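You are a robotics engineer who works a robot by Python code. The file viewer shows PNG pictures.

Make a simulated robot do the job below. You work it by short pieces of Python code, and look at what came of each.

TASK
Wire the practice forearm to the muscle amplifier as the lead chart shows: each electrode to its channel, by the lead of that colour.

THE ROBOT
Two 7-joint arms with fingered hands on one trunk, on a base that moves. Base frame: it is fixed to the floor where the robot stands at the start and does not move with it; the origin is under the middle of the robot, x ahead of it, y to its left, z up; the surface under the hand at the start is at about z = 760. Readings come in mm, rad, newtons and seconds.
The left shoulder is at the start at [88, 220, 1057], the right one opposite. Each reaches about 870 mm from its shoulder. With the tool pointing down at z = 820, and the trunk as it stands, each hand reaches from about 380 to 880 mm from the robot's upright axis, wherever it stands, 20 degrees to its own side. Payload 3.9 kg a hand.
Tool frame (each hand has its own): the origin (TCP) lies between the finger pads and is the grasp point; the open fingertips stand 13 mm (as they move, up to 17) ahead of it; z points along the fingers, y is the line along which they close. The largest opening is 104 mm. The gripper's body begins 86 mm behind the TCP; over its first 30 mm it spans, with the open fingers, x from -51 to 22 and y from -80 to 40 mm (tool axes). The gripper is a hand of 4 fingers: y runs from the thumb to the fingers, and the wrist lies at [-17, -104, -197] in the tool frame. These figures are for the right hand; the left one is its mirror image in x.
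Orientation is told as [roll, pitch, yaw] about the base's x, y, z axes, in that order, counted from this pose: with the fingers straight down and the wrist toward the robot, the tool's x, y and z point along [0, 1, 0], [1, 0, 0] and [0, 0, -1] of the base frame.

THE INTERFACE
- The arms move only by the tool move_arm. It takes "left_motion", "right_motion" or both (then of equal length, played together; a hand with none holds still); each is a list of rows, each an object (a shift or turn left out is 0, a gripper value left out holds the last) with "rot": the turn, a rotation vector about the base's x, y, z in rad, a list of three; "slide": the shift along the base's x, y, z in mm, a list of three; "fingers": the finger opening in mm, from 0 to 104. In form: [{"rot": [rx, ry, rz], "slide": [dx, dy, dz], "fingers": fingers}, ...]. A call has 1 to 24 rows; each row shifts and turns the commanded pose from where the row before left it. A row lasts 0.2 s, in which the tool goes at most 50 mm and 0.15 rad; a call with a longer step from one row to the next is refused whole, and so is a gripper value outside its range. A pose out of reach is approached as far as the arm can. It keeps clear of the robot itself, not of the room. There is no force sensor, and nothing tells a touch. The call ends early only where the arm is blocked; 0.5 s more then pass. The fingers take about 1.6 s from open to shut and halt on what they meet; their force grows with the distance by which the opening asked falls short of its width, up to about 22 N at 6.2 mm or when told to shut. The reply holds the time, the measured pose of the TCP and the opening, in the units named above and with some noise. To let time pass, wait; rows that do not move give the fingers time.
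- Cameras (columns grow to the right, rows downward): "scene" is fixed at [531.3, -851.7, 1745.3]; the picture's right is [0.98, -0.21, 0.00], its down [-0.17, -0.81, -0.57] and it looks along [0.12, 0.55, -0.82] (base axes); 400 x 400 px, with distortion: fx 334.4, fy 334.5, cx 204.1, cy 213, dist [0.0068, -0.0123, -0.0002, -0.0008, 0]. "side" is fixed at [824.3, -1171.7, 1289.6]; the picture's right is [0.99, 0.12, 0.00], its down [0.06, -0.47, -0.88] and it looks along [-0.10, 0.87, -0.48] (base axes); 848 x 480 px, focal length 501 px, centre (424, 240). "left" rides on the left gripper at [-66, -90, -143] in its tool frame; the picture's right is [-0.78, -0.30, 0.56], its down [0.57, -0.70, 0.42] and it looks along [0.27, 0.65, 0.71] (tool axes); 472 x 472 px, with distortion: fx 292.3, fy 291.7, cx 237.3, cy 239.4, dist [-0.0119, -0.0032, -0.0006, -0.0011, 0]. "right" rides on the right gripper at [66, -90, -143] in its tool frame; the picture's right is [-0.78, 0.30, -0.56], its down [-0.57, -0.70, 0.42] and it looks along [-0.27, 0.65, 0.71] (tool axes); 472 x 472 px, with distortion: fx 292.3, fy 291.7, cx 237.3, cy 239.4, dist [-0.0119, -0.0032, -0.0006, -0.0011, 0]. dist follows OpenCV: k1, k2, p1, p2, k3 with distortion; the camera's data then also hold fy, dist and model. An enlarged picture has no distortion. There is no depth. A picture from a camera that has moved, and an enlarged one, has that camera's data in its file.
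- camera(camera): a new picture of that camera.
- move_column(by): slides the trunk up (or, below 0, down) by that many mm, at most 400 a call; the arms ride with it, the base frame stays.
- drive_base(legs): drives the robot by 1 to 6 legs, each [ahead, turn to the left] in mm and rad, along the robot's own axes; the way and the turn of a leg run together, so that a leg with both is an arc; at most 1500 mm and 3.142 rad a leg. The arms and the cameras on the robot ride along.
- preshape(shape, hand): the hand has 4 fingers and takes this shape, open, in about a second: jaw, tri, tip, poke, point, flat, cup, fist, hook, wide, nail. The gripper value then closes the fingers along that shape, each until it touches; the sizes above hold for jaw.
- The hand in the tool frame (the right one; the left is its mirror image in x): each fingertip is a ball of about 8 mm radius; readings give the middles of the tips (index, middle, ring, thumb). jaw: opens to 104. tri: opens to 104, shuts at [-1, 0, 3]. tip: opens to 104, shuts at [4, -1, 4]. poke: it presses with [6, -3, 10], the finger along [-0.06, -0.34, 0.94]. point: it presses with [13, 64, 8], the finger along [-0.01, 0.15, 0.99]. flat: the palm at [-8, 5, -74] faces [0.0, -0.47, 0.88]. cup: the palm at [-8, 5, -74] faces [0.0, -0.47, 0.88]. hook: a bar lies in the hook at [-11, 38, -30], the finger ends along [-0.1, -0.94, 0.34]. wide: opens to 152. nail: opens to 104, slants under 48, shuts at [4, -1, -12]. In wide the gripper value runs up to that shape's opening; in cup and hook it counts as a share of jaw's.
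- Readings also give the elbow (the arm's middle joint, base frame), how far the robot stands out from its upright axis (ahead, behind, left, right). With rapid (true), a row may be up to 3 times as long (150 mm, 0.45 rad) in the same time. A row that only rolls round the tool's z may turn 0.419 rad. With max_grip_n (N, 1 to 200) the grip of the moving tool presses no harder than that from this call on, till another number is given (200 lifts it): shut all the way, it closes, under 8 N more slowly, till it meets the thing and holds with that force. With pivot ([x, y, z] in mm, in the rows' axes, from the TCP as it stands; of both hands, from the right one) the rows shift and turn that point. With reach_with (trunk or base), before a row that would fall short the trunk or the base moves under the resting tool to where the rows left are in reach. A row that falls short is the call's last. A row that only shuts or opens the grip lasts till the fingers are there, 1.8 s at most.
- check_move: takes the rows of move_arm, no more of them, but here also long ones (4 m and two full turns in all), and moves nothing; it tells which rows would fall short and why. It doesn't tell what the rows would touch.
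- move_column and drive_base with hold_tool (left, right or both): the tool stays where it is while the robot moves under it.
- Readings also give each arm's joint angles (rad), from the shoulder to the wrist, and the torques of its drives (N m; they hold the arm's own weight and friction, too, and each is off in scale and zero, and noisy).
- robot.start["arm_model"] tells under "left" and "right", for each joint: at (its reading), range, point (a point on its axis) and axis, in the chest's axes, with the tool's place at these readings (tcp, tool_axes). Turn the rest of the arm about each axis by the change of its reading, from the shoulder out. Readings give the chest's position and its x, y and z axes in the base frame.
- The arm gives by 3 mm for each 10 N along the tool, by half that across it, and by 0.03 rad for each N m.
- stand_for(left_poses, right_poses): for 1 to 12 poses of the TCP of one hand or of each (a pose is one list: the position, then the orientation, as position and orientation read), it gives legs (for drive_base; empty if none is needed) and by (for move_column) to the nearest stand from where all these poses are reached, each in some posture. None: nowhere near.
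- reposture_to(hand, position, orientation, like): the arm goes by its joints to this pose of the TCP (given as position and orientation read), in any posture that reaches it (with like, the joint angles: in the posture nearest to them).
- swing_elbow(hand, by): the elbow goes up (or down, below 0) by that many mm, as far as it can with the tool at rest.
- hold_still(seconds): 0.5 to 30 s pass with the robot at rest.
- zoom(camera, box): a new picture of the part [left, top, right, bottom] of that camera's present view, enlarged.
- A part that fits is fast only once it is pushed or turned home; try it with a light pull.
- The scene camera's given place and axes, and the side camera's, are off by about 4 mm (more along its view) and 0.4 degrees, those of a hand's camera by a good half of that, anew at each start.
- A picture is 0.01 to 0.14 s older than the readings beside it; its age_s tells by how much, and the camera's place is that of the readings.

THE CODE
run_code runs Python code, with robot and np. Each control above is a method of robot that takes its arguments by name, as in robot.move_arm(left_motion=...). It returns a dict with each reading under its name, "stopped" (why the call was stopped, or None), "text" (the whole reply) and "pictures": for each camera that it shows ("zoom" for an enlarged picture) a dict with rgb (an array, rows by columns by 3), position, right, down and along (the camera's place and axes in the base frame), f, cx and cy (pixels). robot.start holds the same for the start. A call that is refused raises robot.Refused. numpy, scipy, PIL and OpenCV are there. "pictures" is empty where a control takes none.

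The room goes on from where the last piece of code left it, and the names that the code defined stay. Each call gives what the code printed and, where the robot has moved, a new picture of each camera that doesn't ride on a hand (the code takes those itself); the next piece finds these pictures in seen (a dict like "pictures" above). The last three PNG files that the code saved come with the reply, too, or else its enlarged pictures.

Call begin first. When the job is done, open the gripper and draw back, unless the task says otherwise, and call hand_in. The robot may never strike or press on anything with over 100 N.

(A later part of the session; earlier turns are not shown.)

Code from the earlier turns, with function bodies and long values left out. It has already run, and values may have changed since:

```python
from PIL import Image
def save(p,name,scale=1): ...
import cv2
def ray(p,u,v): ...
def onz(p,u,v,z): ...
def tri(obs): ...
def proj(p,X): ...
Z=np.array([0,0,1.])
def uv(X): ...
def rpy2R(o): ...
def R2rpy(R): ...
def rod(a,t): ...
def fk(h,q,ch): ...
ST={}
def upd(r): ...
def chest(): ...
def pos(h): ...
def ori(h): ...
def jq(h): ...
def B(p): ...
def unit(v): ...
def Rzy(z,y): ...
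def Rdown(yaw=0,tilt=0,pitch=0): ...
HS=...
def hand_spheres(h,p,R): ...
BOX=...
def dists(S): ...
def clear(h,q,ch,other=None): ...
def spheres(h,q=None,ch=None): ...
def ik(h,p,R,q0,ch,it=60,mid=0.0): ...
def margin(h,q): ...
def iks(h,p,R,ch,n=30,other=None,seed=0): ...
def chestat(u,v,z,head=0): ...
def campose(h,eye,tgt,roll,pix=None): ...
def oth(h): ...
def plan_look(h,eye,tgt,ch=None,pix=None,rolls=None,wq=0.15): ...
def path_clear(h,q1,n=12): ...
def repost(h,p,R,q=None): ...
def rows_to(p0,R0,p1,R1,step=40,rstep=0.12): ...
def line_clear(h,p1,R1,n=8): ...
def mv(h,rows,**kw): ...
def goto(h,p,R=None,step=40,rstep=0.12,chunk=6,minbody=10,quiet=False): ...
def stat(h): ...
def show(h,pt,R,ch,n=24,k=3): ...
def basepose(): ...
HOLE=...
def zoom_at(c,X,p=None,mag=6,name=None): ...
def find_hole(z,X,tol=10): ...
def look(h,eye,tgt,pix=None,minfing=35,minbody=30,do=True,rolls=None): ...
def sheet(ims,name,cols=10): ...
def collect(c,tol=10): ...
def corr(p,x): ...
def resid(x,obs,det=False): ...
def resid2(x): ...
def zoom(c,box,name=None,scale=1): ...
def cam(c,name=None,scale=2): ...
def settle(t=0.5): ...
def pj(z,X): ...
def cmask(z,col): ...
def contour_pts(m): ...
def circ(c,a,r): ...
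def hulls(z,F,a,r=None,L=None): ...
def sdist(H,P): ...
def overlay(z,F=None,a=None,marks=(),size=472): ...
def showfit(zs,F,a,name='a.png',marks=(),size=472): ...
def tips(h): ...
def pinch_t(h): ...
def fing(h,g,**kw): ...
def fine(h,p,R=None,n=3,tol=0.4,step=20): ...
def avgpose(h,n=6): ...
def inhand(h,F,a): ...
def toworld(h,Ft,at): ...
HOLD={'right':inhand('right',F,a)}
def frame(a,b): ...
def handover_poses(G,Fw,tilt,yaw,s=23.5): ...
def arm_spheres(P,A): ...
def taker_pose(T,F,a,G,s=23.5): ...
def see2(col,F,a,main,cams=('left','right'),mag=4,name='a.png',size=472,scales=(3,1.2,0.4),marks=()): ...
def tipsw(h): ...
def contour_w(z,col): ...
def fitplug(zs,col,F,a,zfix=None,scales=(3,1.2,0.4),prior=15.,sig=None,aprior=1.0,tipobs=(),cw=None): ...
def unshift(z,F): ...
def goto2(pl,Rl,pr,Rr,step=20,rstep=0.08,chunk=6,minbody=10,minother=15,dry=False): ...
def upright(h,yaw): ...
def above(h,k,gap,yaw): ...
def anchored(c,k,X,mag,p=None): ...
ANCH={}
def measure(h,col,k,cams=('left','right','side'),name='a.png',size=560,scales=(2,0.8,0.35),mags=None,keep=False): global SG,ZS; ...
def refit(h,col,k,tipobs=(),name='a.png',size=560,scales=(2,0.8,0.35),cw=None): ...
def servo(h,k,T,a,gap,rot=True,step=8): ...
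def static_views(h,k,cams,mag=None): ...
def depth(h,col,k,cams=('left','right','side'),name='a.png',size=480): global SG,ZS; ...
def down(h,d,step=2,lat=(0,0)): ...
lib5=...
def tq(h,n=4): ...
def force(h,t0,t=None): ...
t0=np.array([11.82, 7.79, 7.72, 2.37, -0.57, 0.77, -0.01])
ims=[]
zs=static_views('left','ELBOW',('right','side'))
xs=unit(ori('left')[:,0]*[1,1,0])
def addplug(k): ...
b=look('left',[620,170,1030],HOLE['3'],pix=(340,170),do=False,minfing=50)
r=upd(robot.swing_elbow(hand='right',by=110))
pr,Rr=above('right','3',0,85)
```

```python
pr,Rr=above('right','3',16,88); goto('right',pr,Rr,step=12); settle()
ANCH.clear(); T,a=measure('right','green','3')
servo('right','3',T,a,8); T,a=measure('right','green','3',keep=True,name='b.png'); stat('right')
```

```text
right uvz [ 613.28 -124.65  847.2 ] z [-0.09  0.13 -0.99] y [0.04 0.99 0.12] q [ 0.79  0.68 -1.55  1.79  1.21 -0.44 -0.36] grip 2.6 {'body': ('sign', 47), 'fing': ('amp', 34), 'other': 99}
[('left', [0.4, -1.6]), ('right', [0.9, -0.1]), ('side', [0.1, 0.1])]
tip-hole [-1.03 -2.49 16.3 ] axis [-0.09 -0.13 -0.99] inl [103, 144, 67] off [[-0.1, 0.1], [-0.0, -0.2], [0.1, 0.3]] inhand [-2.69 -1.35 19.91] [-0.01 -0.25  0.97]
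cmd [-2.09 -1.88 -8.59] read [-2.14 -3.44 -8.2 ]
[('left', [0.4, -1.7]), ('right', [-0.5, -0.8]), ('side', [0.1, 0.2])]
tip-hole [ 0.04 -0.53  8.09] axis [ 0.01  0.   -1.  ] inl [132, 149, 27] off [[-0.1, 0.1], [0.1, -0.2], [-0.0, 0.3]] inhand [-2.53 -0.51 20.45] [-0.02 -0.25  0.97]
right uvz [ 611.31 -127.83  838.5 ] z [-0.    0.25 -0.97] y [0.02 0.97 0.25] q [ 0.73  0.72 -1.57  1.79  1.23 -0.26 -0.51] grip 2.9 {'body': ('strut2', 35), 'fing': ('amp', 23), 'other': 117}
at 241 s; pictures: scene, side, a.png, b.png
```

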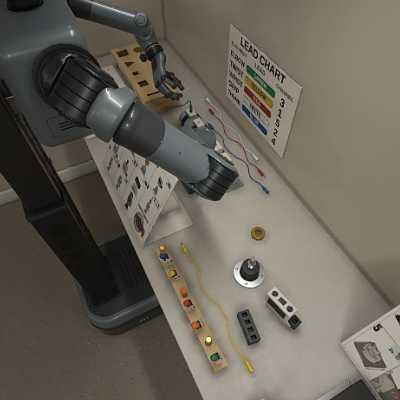

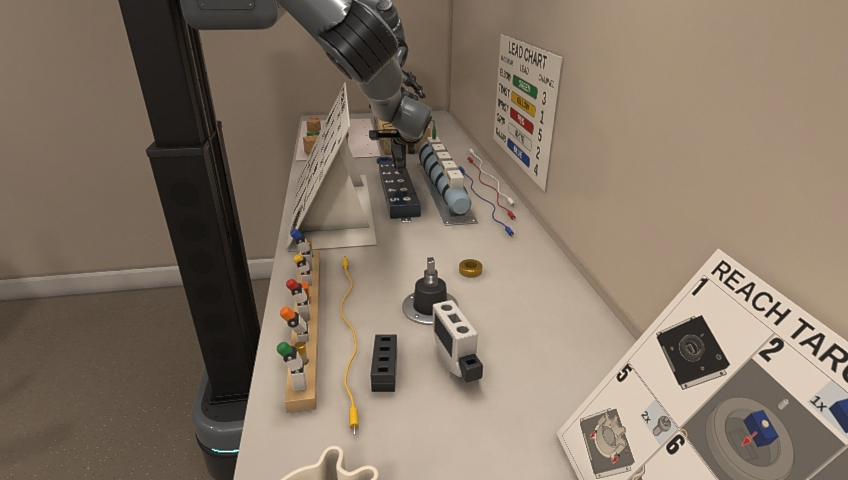

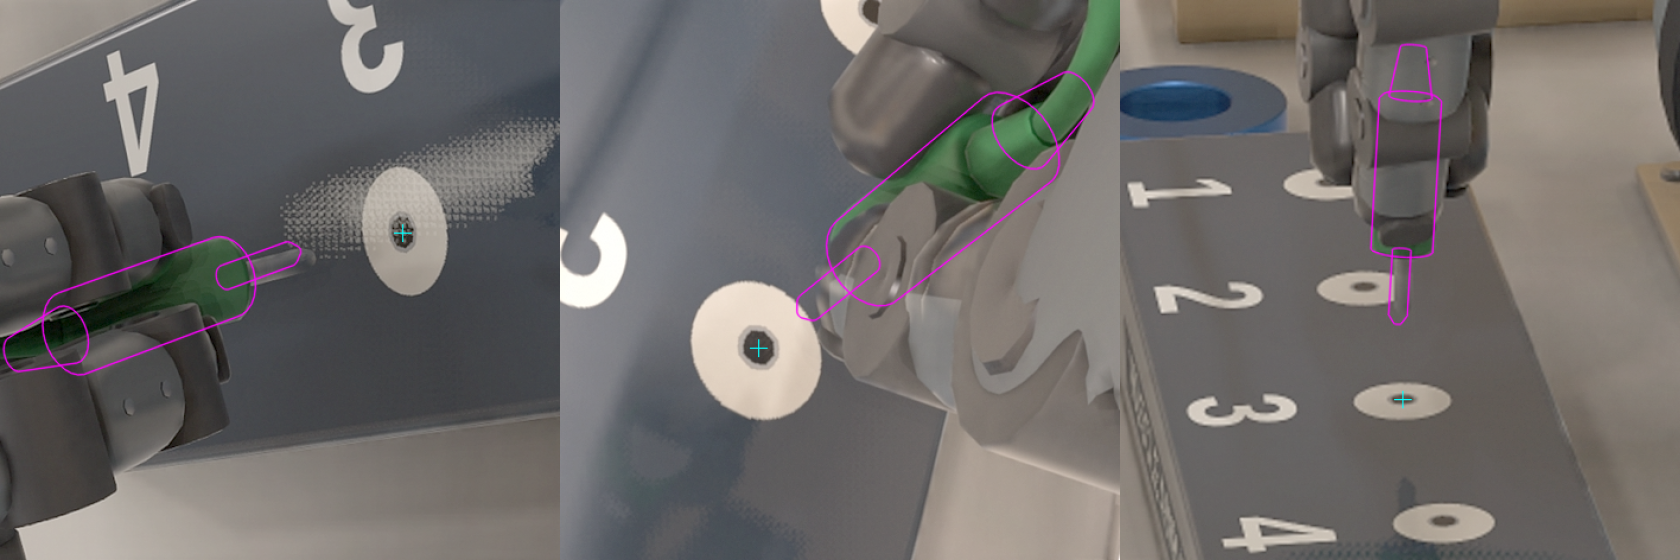

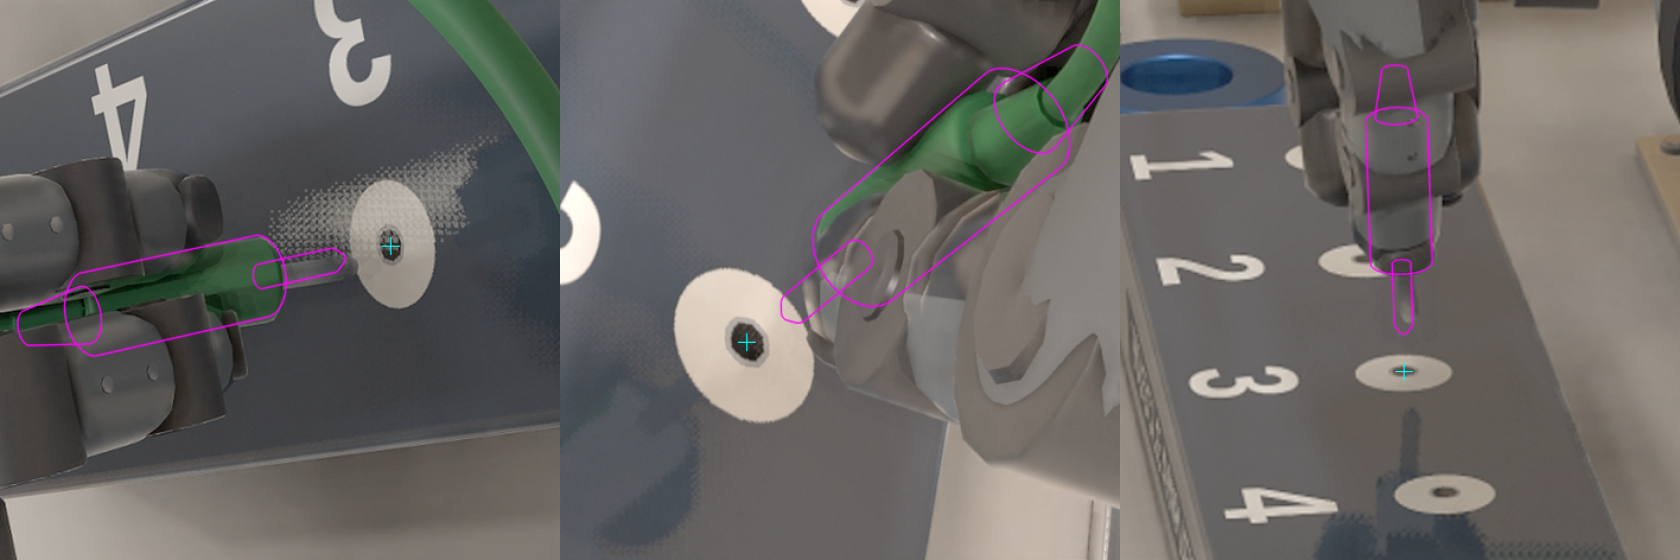

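```python
lib5+=r'''
def crops(h,k,name='a.png',size=500,mm=36,ov=False,zs=None):
    global CR
    F,a=toworld(h,*HOLD[h]); CR=[]; ims=[]; C=F+a*10
    for z in (zs or ZS):
        s=z['f']/np.linalg.norm(C-z['position']); c=pj(z,C); kk=size/(mm*s); M=np.array([[kk,0,size/2-kk*c[0]],[0,kk,size/2-kk*c[1]]])
        g=z['rgb'].astype(np.float32)/255; im=cv2.warpAffine(g,M,(size,size),flags=cv2.INTER_CUBIC); im=np.clip(im,0,1); im=(255*np.clip(im/np.percentile(im,99.5),0,1)**0.7).astype(np.uint8).copy(); CR.append(M)
        if ov:
            for H in hulls(z,F,a): cv2.polylines(im,[np.round((H*kk+M[:,2])*16).astype(np.int32)],True,(255,0,255),1,cv2.LINE_AA,4)
        if k: q=pj(z,B(HOLE[k]))*kk+M[:,2]; cv2.drawMarker(im,(int(round(q[0])),int(round(q[1]))),(0,255,255),cv2.MARKER_CROSS,12,1)
        ims.append(im)
    global CRS; CRS=size
    Image.fromarray(np.hstack(ims)).save(name)
def cr(x,y):
    i=int(x//CRS); M=CR[i]; return (i,(x-i*CRS-M[0,2])/M[0,0],(y-M[1,2])/M[1,1])
'''
exec(lib5); crops('right','3')
```

```text
at 241 s; pictures: a.png
```

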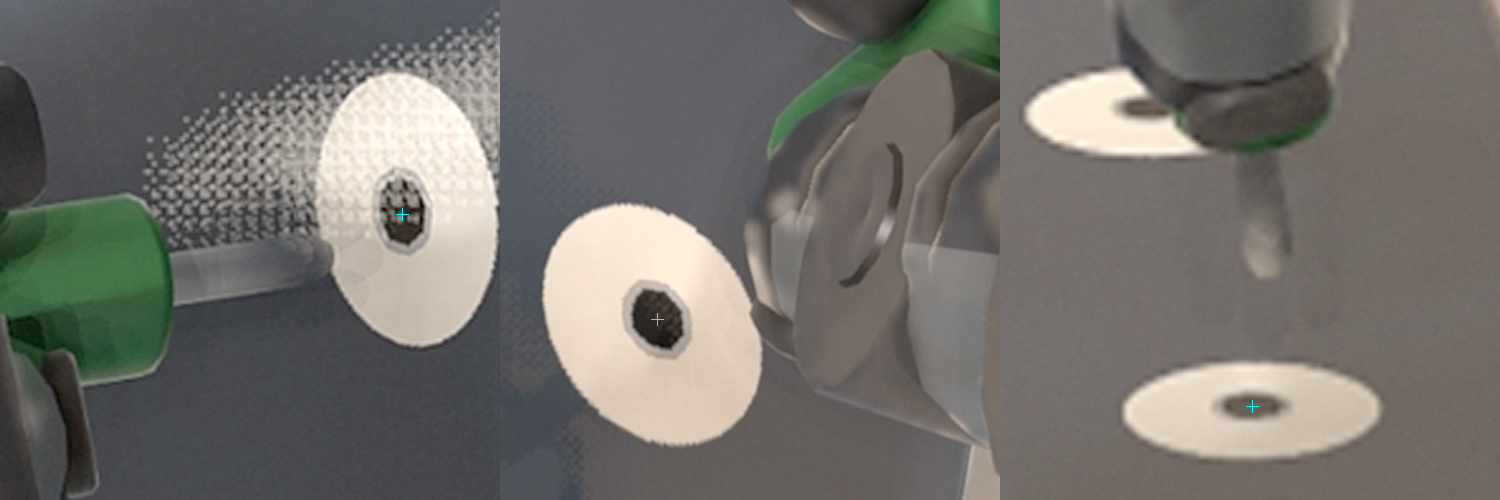

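```python
T,a=refit('right','green','3',tipobs=[cr(308,262),cr(1266,254)],size=420,name='b.png'); crops('right','3',ov=True,size=420)
```

```text
tip-hole [1.79 3.42 8.74] axis [ 0.1   0.18 -0.98] inl [175, 146, 28] off [[-0.0, 0.0], [0.1, -0.1], [-0.0, 0.2]] inhand [-3.06  0.96 20.48] [-0.1  -0.07  0.99]
at 241 s; pictures: b.png, a.png
```

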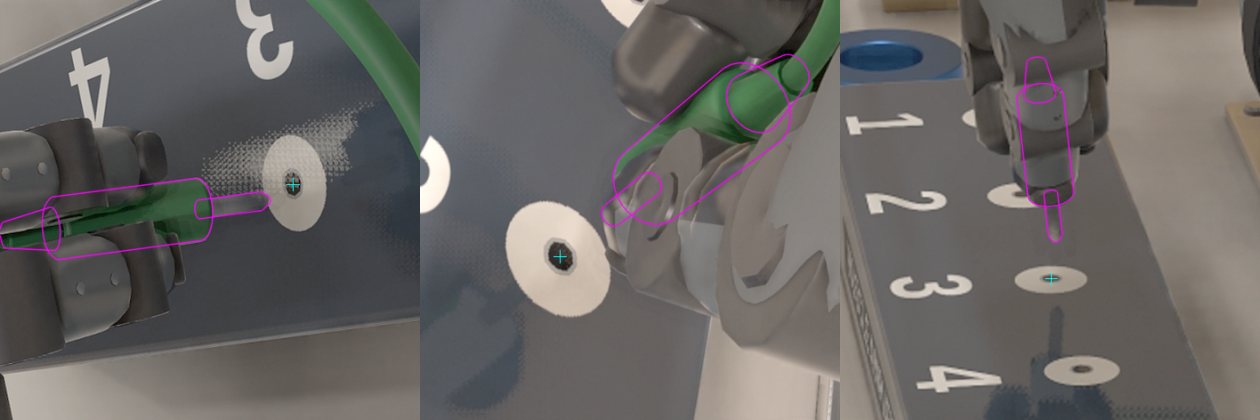

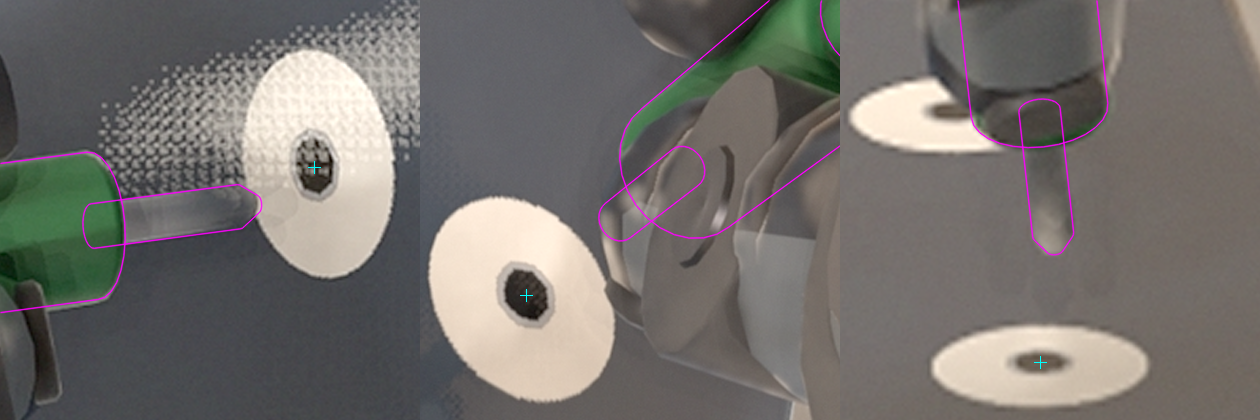

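```python
fing('right',0,max_grip_n=20)
servo('right','3',T,a,6); T,a=measure('right','green','3',keep=True,name='b.png',size=300,scales=(0.8,0.35)); crops('right','3',size=450)
```

```text
cmd [ 1.6   2.93 -1.45] read [ 0.95  3.26 -1.7 ]
[('left', [0.4, -1.6]), ('right', [0.7, 0.1]), ('side', [0.1, 0.1])]
tip-hole [-1.79 -0.53  5.98] axis [-0.06 -0.05 -1.  ] inl [139, 205, 92] off [[-0.1, -0.0], [-0.0, -0.2], [0.2, 0.2]] inhand [-2.76  0.62 20.3 ] [-0.04 -0.12  0.99]
at 244 s; pictures: scene, side, b.png, a.png
```

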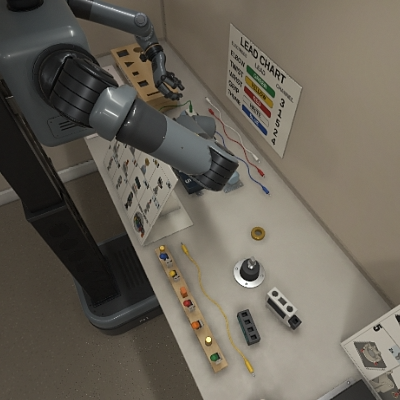

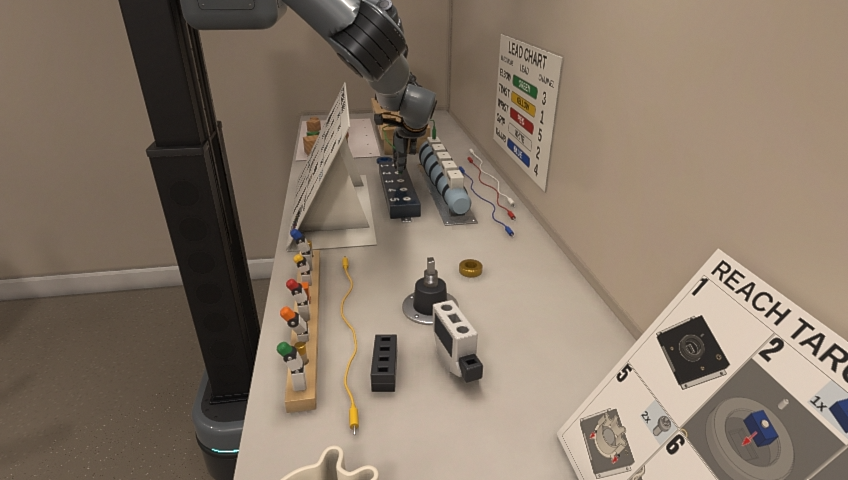

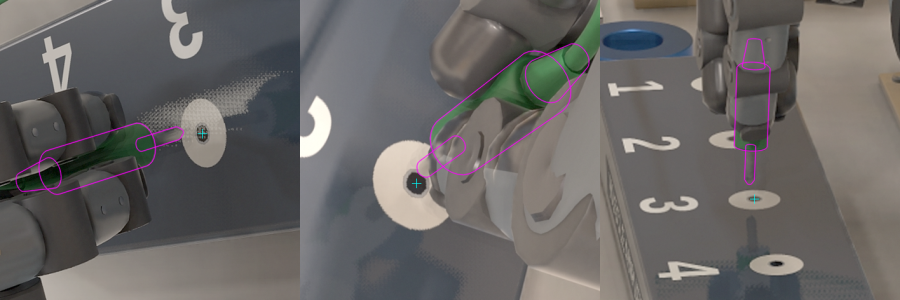

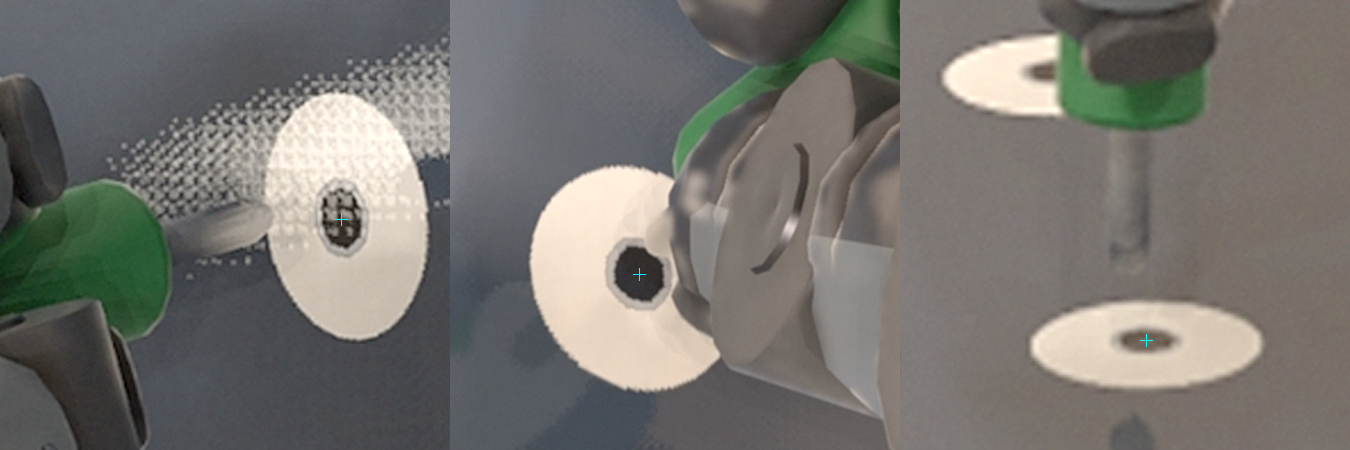

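```python
T,a=refit('right','green','3',tipobs=[cr(252,222),cr(1129,252)],size=300,name='b.png',scales=(0.8,0.35))
servo('right','3',T,a,5); T,a=measure('right','green','3',keep=True,name='b.png',size=300,scales=(0.8,0.35)); crops('right','3',size=450)
```

```text
tip-hole [-1.45 -0.03  6.  ] axis [-0.05 -0.02 -1.  ] inl [129, 197, 92] off [[-0.1, 0.1], [-0.1, -0.2], [0.1, 0.2]] inhand [-2.91  0.84 20.26] [-0.06 -0.1   0.99]
cmd [-0.18 -0.82 -1.11] read [-0.79  0.86 -2.6 ]
[('left', [0.3, -1.6]), ('right', [1.0, -0.0]), ('side', [0.1, 0.2])]
tip-hole [0.31 0.24 4.51] axis [ 0.01 -0.02 -1.  ] inl [153, 170, 81] off [[-0.1, -0.1], [0.0, -0.1], [0.2, 0.2]] inhand [-3.65 -0.12 19.11] [-0.07 -0.11  0.99]
at 245 s; pictures: scene, side, b.png, a.png
```

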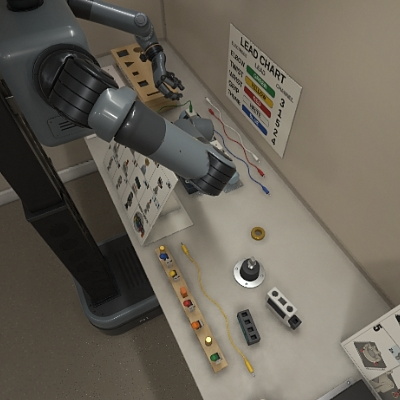

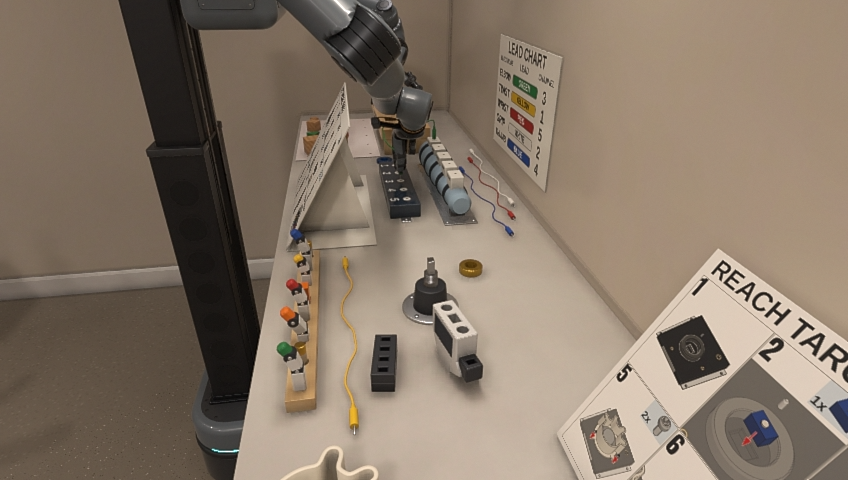

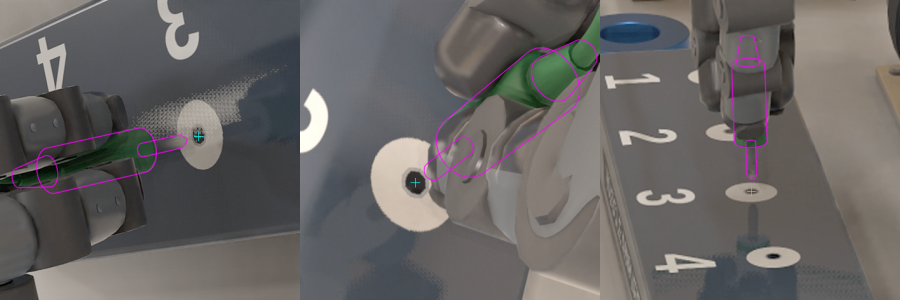

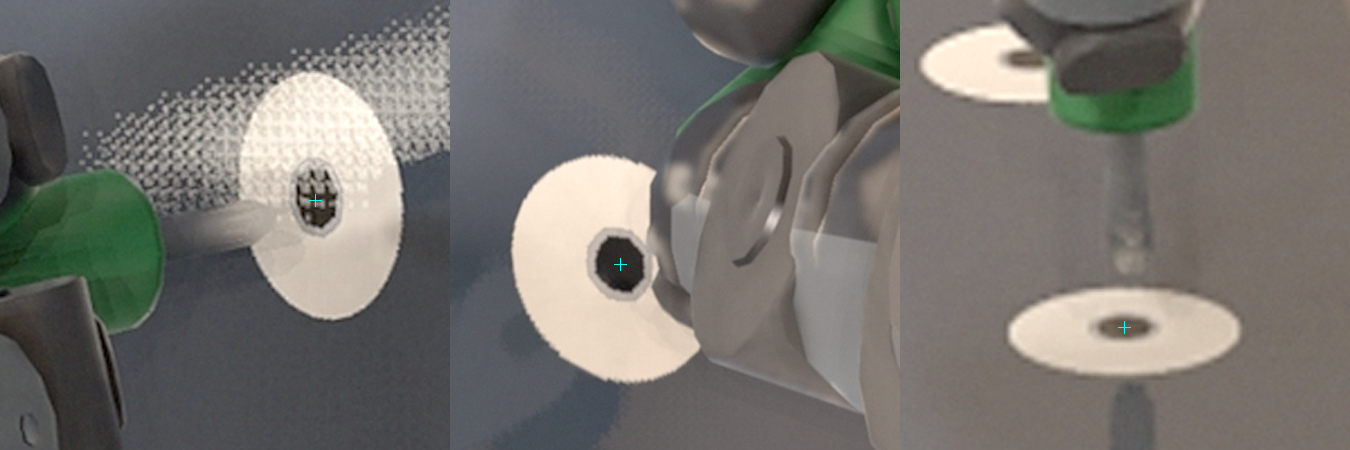

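```python
lib5+=r'''
def push(h,k,steps,cams,t0,fmax=16,name='a.png',size=330,ov=False):
    ims=[]
    for d in steps:
        down(h,d); f=force(h,t0); print('z',round(uv(pos(h))[2],1),'F',f,'grip',ST[h+'_grip_width'])
        zs=static_views(h,k,cams); ims.append(np.vstack([overlay(z,*((B(HOLE[k]),-Z) if ov else (None,None)),size=size) for z in zs]))
        if f[2]>fmax: break
    Image.fromarray(np.hstack(ims)).save(name)
'''
exec(lib5)
down('right',1.5,lat=(-0.4,-0.25)); t0=np.array(ST['right_joint torques'])
push('right','3',[4.5,4],('left','side'),t0,fmax=5,size=420)
```

```text
z 830.6 F [-0.01 -0.71  0.84] grip 0.8
z 827.2 F [0.12 0.13 2.76] grip 0.9
at 249 s; pictures: scene, side, a.png
```

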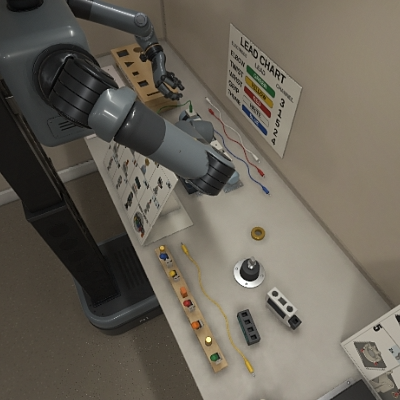

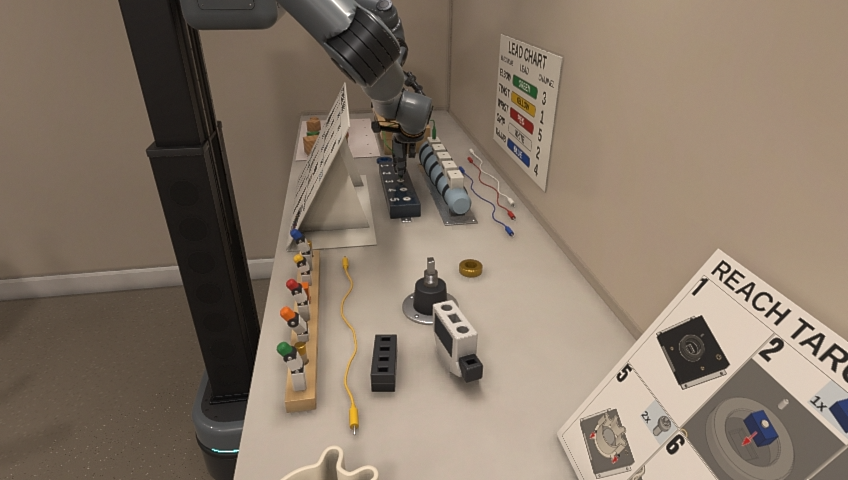

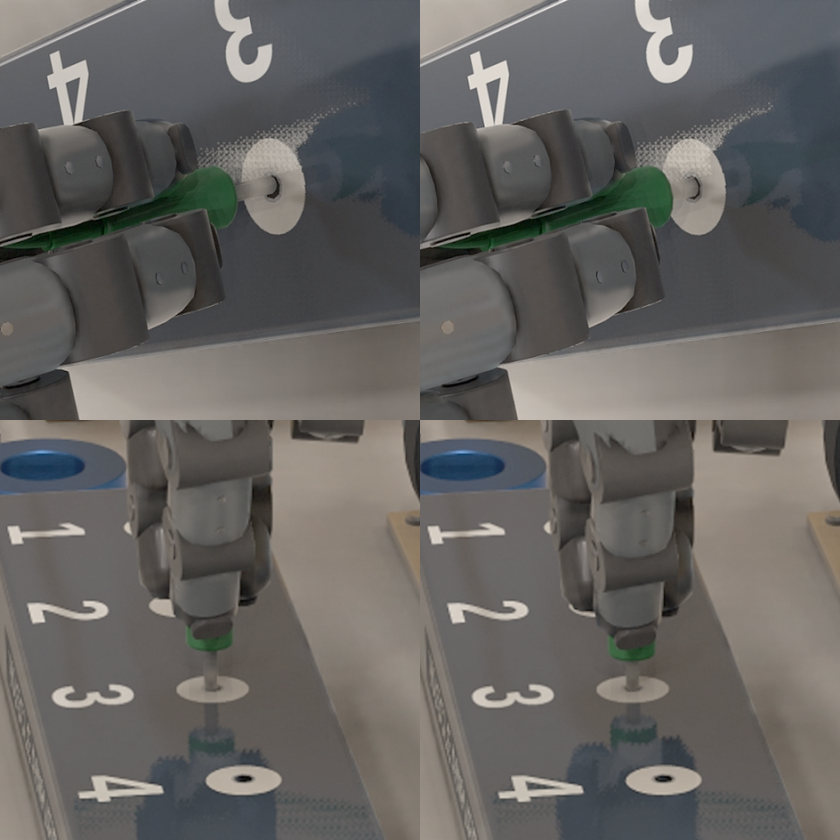

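```python
push('right','3',[5,4,3,3],('left','side'),t0,fmax=13,ov=True)
```

```text
z 822.5 F [ 0.26 -0.09  5.41] grip 1.0
z 820.5 F [-0.03 -1.15  8.78] grip 1.1
z 816.1 F [-0.27 -2.44  8.72] grip 1.1
z 815.8 F [-0.48 -2.58 12.87] grip 1.2
at 254 s; pictures: scene, side, a.png
```

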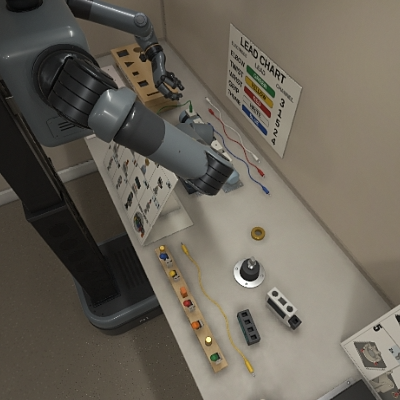

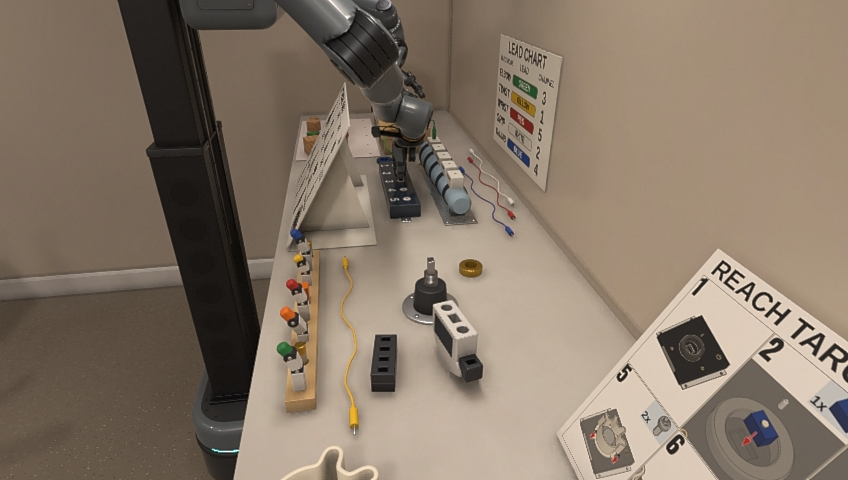

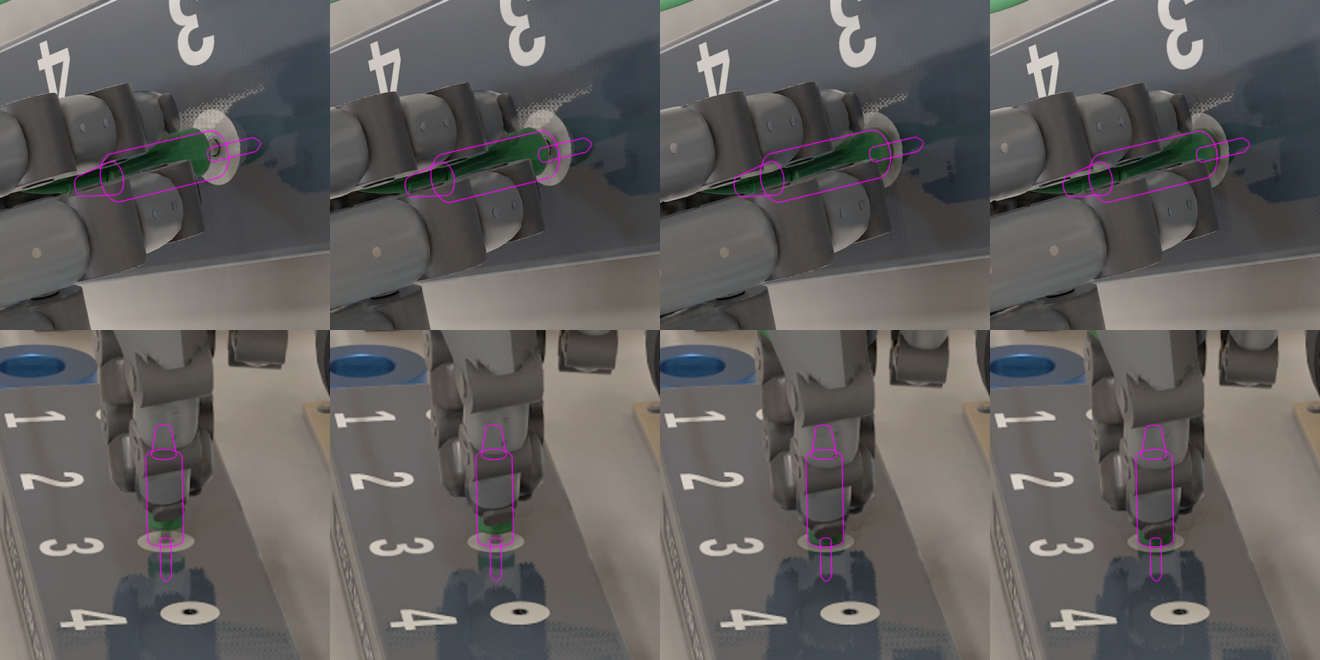

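```python
lib5+=r'''
def release(h,k,t0,over,open_=26):
    down(h,-over); f1=force(h,t0); down(h,-2.0); f2=force(h,t0); z=uv(pos(h))[2]; down(h,2.0); fing(h,open_); settle(); print('unloaded',f1,'pull',f2,'z',round(z,1))
def ringside(h): return unit(ori(h)[:,0]*[1,1,0])*(1 if h=='left' else -1)
'''
exec(lib5)
release('right','3',t0,7)
zs=static_views('right','3',('left','side')); showfit(zs,B(HOLE['3']),-Z,size=400)
goto('right',pos('right')+ringside('right')*14+Z*25,step=8,quiet=True); goto('right',pos('right')+ringside('right')*20+Z*70,step=15,quiet=True)
addplug('3')
goto('right',B([670,-300,1020]),Rdown(60)); settle(1)
Image.fromarray(np.hstack([cam('left')['rgb'],cam('right')['rgb']])).save('c.png'); zoom('side',[350,90,520,230],'b.png')
```

```text
unloaded [-0.29 -1.22 -0.99] pull [-0.58 -0.55 -5.04] z 817.5
right uvz [ 670.75 -300.67 1020.1 ] z [-0.  0. -1.] y [0.5  0.86 0.  ] q [ 0.71  1.38 -1.22  2.37  0.95 -0.63  0.26] grip 26.4 {'body': ('sign', 125), 'fing': ('sign', 146), 'other': 267}
at 265 s; pictures: scene, side, a.png, c.png, b.png
```

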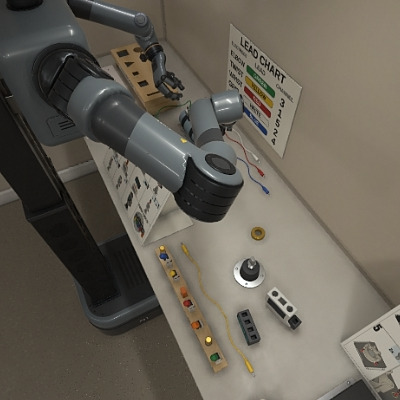

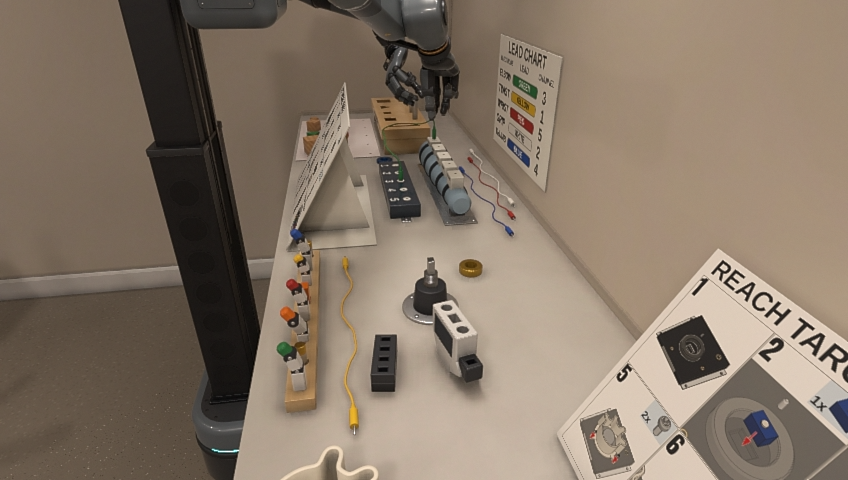

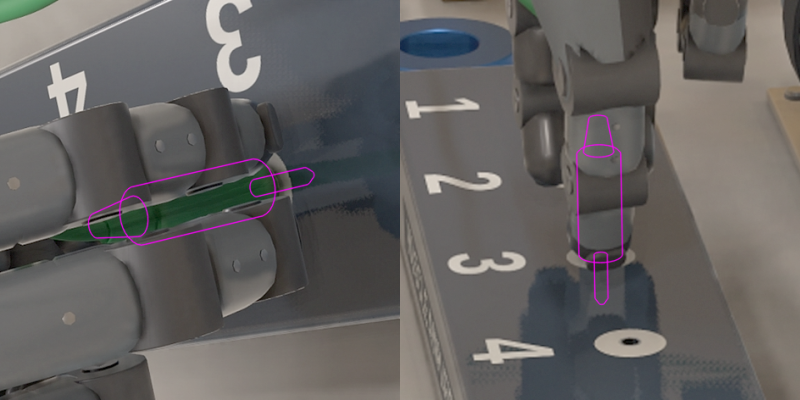

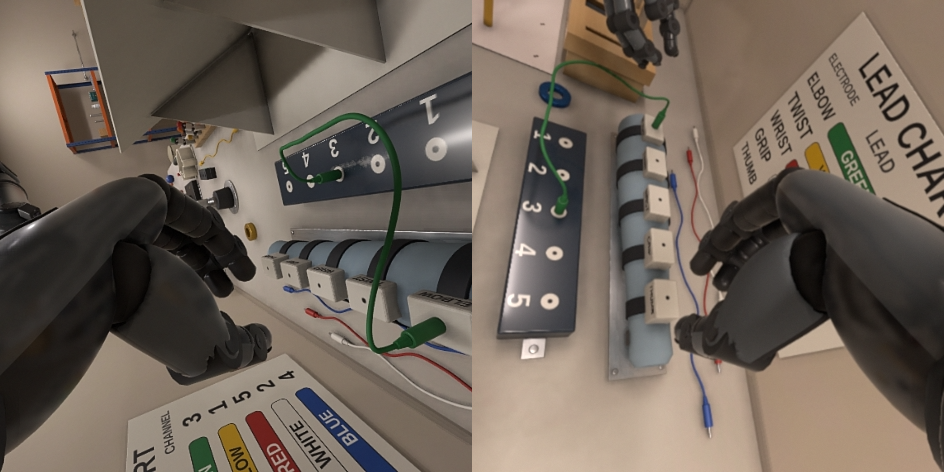

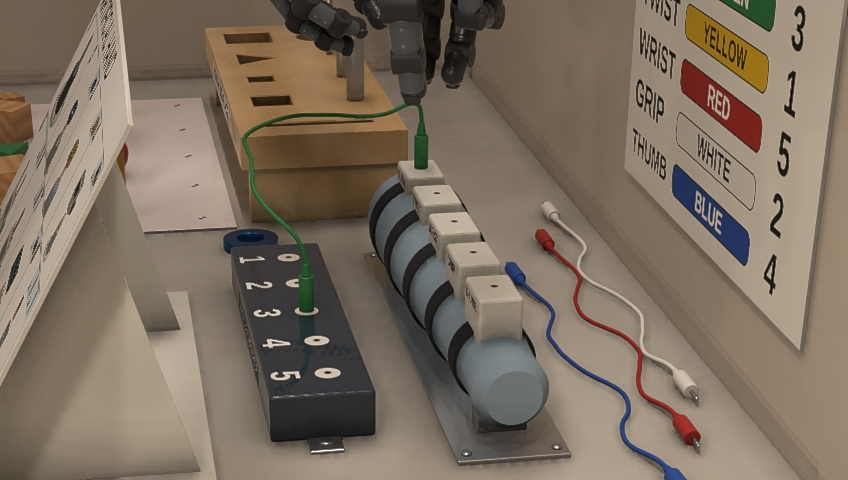

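```python
GV=[cam('left'),cam('right'),zoom('side',[350,90,520,230])]
goto('left',B([700,60,1060]),quiet=True); goto('left',B([740,100,1120]),Rdown(-60))
goto('right',B([660,-520,1060]),Rdown(30),quiet=True)
Y=[]
for eye,tgt in [([520,-560,1130],[420,-470,780]),([520,-780,1120],[430,-860,780])]:
    b=look('right',eye,tgt,do=False,minfing=60)
    if b: print(b[1],uv(b[2]),b[4]); goto('right',b[2],b[3]); settle(); Y.append(cam('right'))
Image.fromarray(np.hstack([cv2.resize(p['rgb'],None,fx=1.5,fy=1.5,interpolation=cv2.INTER_CUBIC) for p in Y])).save('a.png')
SY=zoom('side',[260,220,420,480],'b.png')
```

```text
left uvz [ 739.48  100.07 1119.1 ] z [ 0. -0. -1.] y [ 0.5  -0.87  0.  ] q [ 0.45  1.66 -0.53  2.1   1.94 -0.85 -0.57] grip 28.6 {'body': ('wall', 140), 'fing': ('wall', 132), 'other': 365}
90 [ 497.48 -585.91  951.88] {'ok': True, 'mg': 0.11, 'body': ('spindle', 121), 'fing': ('spindle', 81), 'other': 431}
right uvz [ 497.34 -586.44  952.4 ] z [-0.68 -0.29 -0.68] y [ 0.35  0.68 -0.65] q [ 0.52  1.73 -1.22  2.14  1.7  -1.07 -0.35] grip 26.4 {'body': ('spindle', 122), 'fing': ('spindle', 82), 'other': 435}
150 [ 532.06 -866.48  961.  ] {'ok': True, 'mg': 0.45, 'body': ('sign2', 89), 'fing': ('spindle', 73), 'other': 435}
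right uvz [ 532.9 -866.9  965.2] z [-0.37 -0.78 -0.5 ] y [ 0.04  0.53 -0.85] q [ 0.46  1.69 -1.24  1.63  1.36 -1.09 -1.02] grip 26.4 {'body': ('sign2', 91), 'fing': ('sign2', 77), 'other': 435}
at 277 s; pictures: scene, side, a.png, b.png
```

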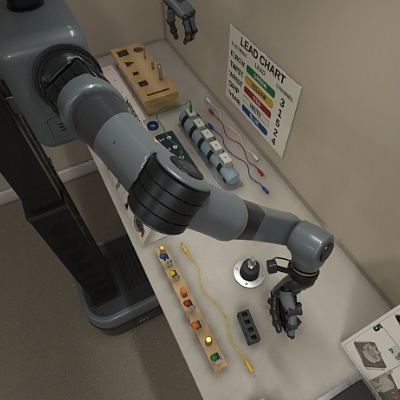

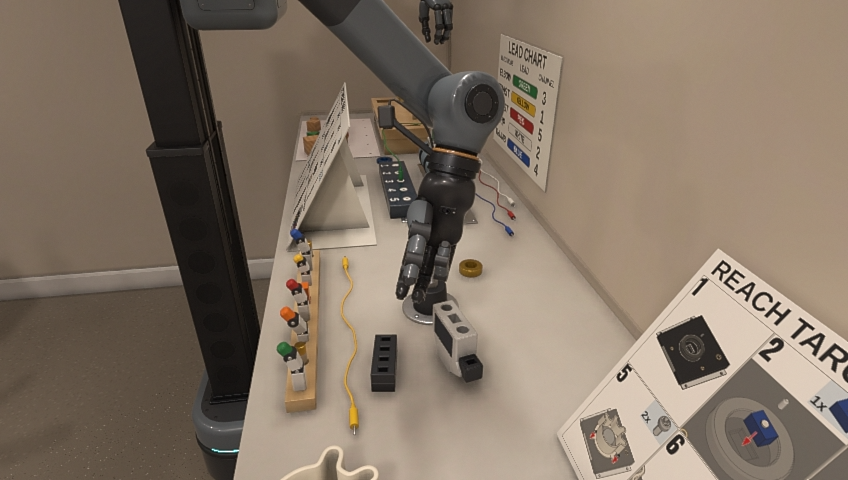

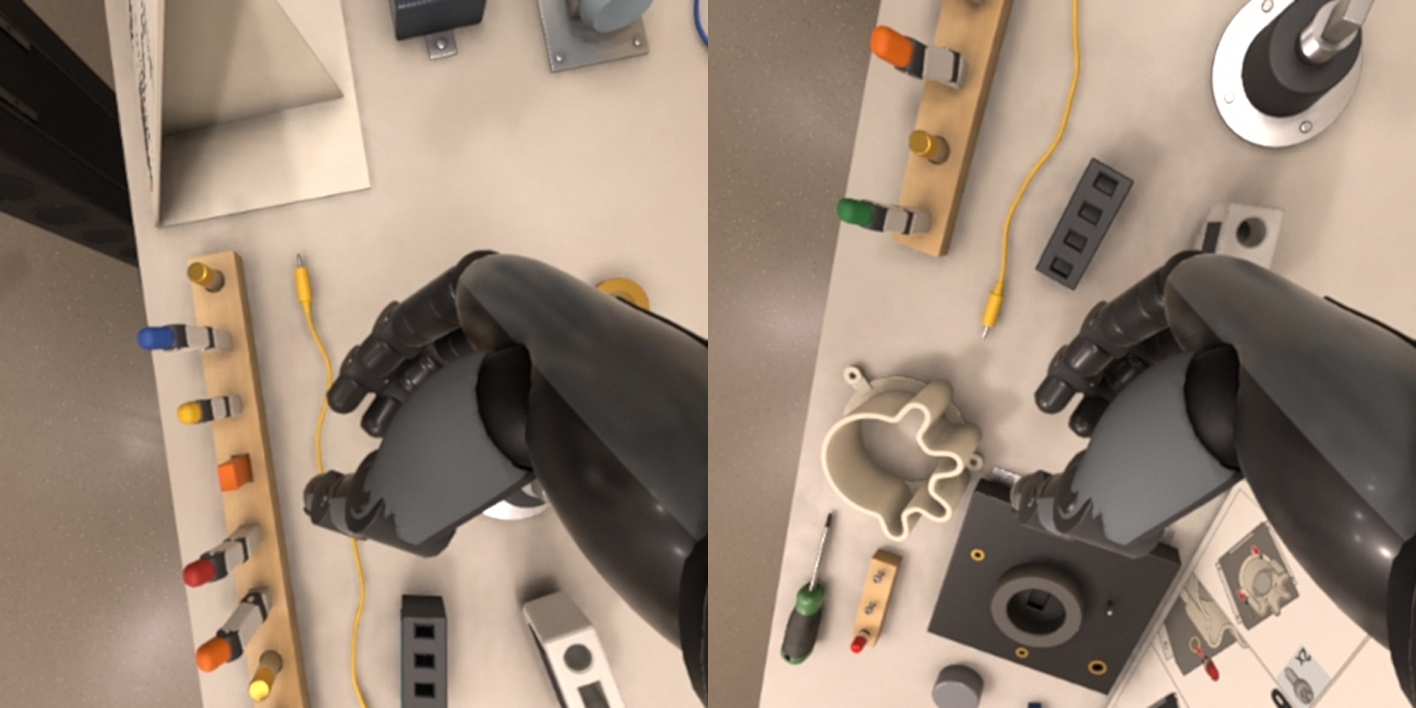

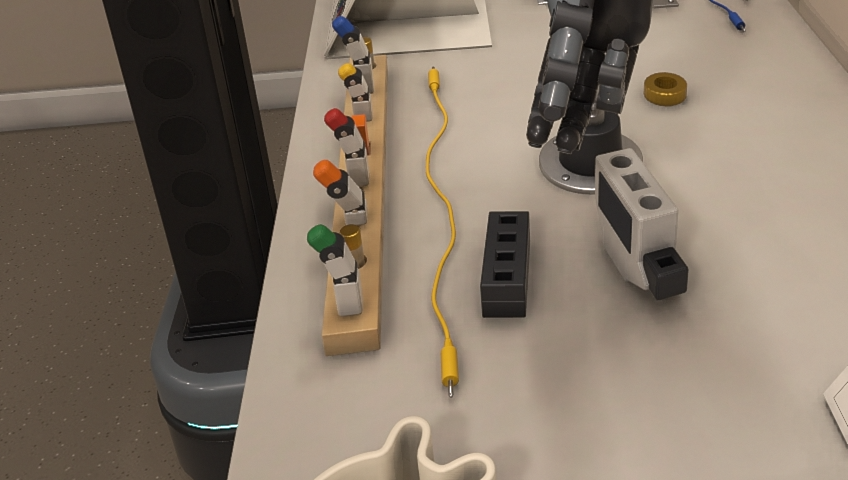

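```python
def y0(x,y): return (Y[0],x/1.5-.17,y/1.5-.17)
def y1(x,y): return (Y[1],(x-708)/1.5-.17,y/1.5-.17)
for n,o in dict(peg=[y0(199,272),(SY,367,42)],blue=[y0(150,338),(SY,342,25)],yel=[y0(187,412),(SY,346,71)],red=[y0(195,574),(SY,335,118)],green=[y1(848,209),(SY,319,237)],cup=[y1(917,408),(SY,413,422)],cup2=[y1(955,453),(SY,478,458)],tipL=[y0(298,256),(SY,433,68)],tipR=[y1(984,336),(SY,451,396)],blk=[y1(1073,289),(SY,526,290)],board=[y0(236,252),(SY,386,57)],board2=[y1(940,255),(SY,378,329)]).items():
    X,e=tri(o); print(n,uv(X),e)
print('strut',uv(onz(*y0(342,97),763)),'plate',uv(onz(*y0(370,187),763)),uv(onz(*y0(158,227),763)))
```

```text
peg [ 387.81 -458.82  810.37] [0.41, 0.41]
blue [ 369.93 -511.25  860.04] [0.65, 0.65]
yel [ 374.51 -562.61  835.68] [0.19, 0.19]
red [ 372.04 -668.24  850.94] [0.3, 0.3]
green [ 369.42 -824.    852.44] [1.78, 1.78]
cup [ 430.95 -961.41  813.52] [1.9, 1.9]
cup2 [ 469.3  -990.95  810.15] [1.14, 1.14]
tipL [ 456.24 -446.3   763.93] [0.41, 0.41]
tipR [ 454.71 -901.85  762.35] [0.81, 0.81]
blk [ 515.25 -832.7   786.56] [1.65, 1.65]
board [ 406.21 -437.03  777.11] [1.37, 1.37]
board2 [ 404.97 -845.39  777.42] [0.54, 0.54]
strut [ 516.22 -315.49  763.  ] plate [ 527.09 -398.68  763.  ] [ 336.31 -397.03  763.  ]
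at 277 s; pictures: none, as the robot has not moved
```

```python
BOX.pop('rack',None)
BOX.update({'board':([365,-847,760],[407,-435,779]),'peg1':([381,-466,760],[395,-452,813]),'fblue':([360,-521,760],[398,-501,868]),'fyel':([365,-572,760],[398,-552,843]),'forg':([375,-628,760],[402,-600,815]),'fred':([362,-680,760],[398,-655,860]),
 'forg2':([360,-745,760],[398,-712,868]),'peg2':([380,-782,760],[395,-765,813]),'fgreen':([360,-834,760],[396,-814,861]),'blk':([485,-836,760],[520,-735,790]),'cup':([350,-1070,760],[485,-945,818]),'plate':([334,-400,760],[529,25,766]),'strut':([400,-322,760],[517,-45,800])})
def evalpose(h,p,R,ch,q0=None,skip=('table',)):
    q,ok=ik(h,p,R,jq(h) if q0 is None else q0,ch); pp,RR,P,A=fk(h,q,ch); S_=np.vstack([hand_spheres(h,pp,RR),arm_spheres(P,A)])
    o=dists(S_); l=sorted([(round(v.min()),k,int(v.argmin())) for k,v in o.items() if k not in skip])[:4]
    print(ok,q,round(margin(h,q),2),l); return q
HS_nail=HS.copy(); HS_nail[:14]=[[12,25,-72,13],[10,45,-42,11],[9,36,-14,10],[8,18,-12,8],[-11,22,-75,13],[-11,30,-34,11],[-11,4,-30,10],[-34,20,-78,14],[-33,26,-42,11],[-31,3,-38,10],[0,-38,-85,18],[0,-48,-48,15],[0,-42,-16,11],[0,-20,-13,8]]
HS_tri=HS.copy(); HS=HS_nail
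c0=chest(); ch=(c0[0]-Z*70,c0[1]); cn=np.array([4.7,-1,-13.])
for G,yaw,q0 in [([455,-880,769],-15,[0,0.8,-0.5,1,0.6,-0.5,0.5]),([455,-880,769],-5,[0,0.8,-0.5,1,0.6,-0.5,0.5]),([455,-880,769],-25,[0,0.8,-0.5,1,0.6,-0.5,0.5]),([456,-474,769],165,jq('right')),([456,-474,769],180,jq('right')),([456,-474,769],10,[0,0.8,-0.5,1,0.6,-0.5,0.5])]:
    R=Rdown(yaw); print(G,yaw,end=' '); evalpose('right',B(G)-R@cn,R,ch,q0)
```

```text
[455, -880, 769] -15 True [-0.44  1.47 -0.84  1.25  1.04  0.39  0.63] 0.72 [(11, 'cup', 8), (17, 'board', 12), (21, 'fgreen', 18), (36, 'forg2', 21)]
[455, -880, 769] -5 True [-0.27  1.47 -1.09  1.13  0.89  0.57  0.72] 0.88 [(14, 'cup', 8), (22, 'fgreen', 21), (24, 'board', 12), (32, 'blk', 1)]
[455, -880, 769] -25 True [-0.67  1.3  -0.37  1.32  0.92  0.13  0.64] 0.48 [(9, 'cup', 8), (11, 'board', 12), (13, 'fgreen', 18), (27, 'forg2', 21)]
[456, -474, 769] 165 True [ 0.4   1.29 -1.34  2.09  1.45 -1.2  -2.1 ] 0.42 [(2, 'board', 2), (4, 'peg1', 1), (25, 'fblue', 1), (33, 'plate', 8)]
[456, -474, 769] 180 True [ 0.42  1.24 -1.37  2.11  1.33 -1.33 -2.2 ] 0.41 [(2, 'board', 2), (9, 'peg1', 1), (14, 'fblue', 1), (18, 'sign', 24)]
[456, -474, 769] 10 True [-0.97  0.76 -0.36  2.09 -0.25 -0.31  0.67] 0.18 [(-12, 'fblue', 17), (-2, 'board', 12), (11, 'peg1', 11), (31, 'fyel', 17)]
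at 277 s; pictures: none, as the robot has not moved
```

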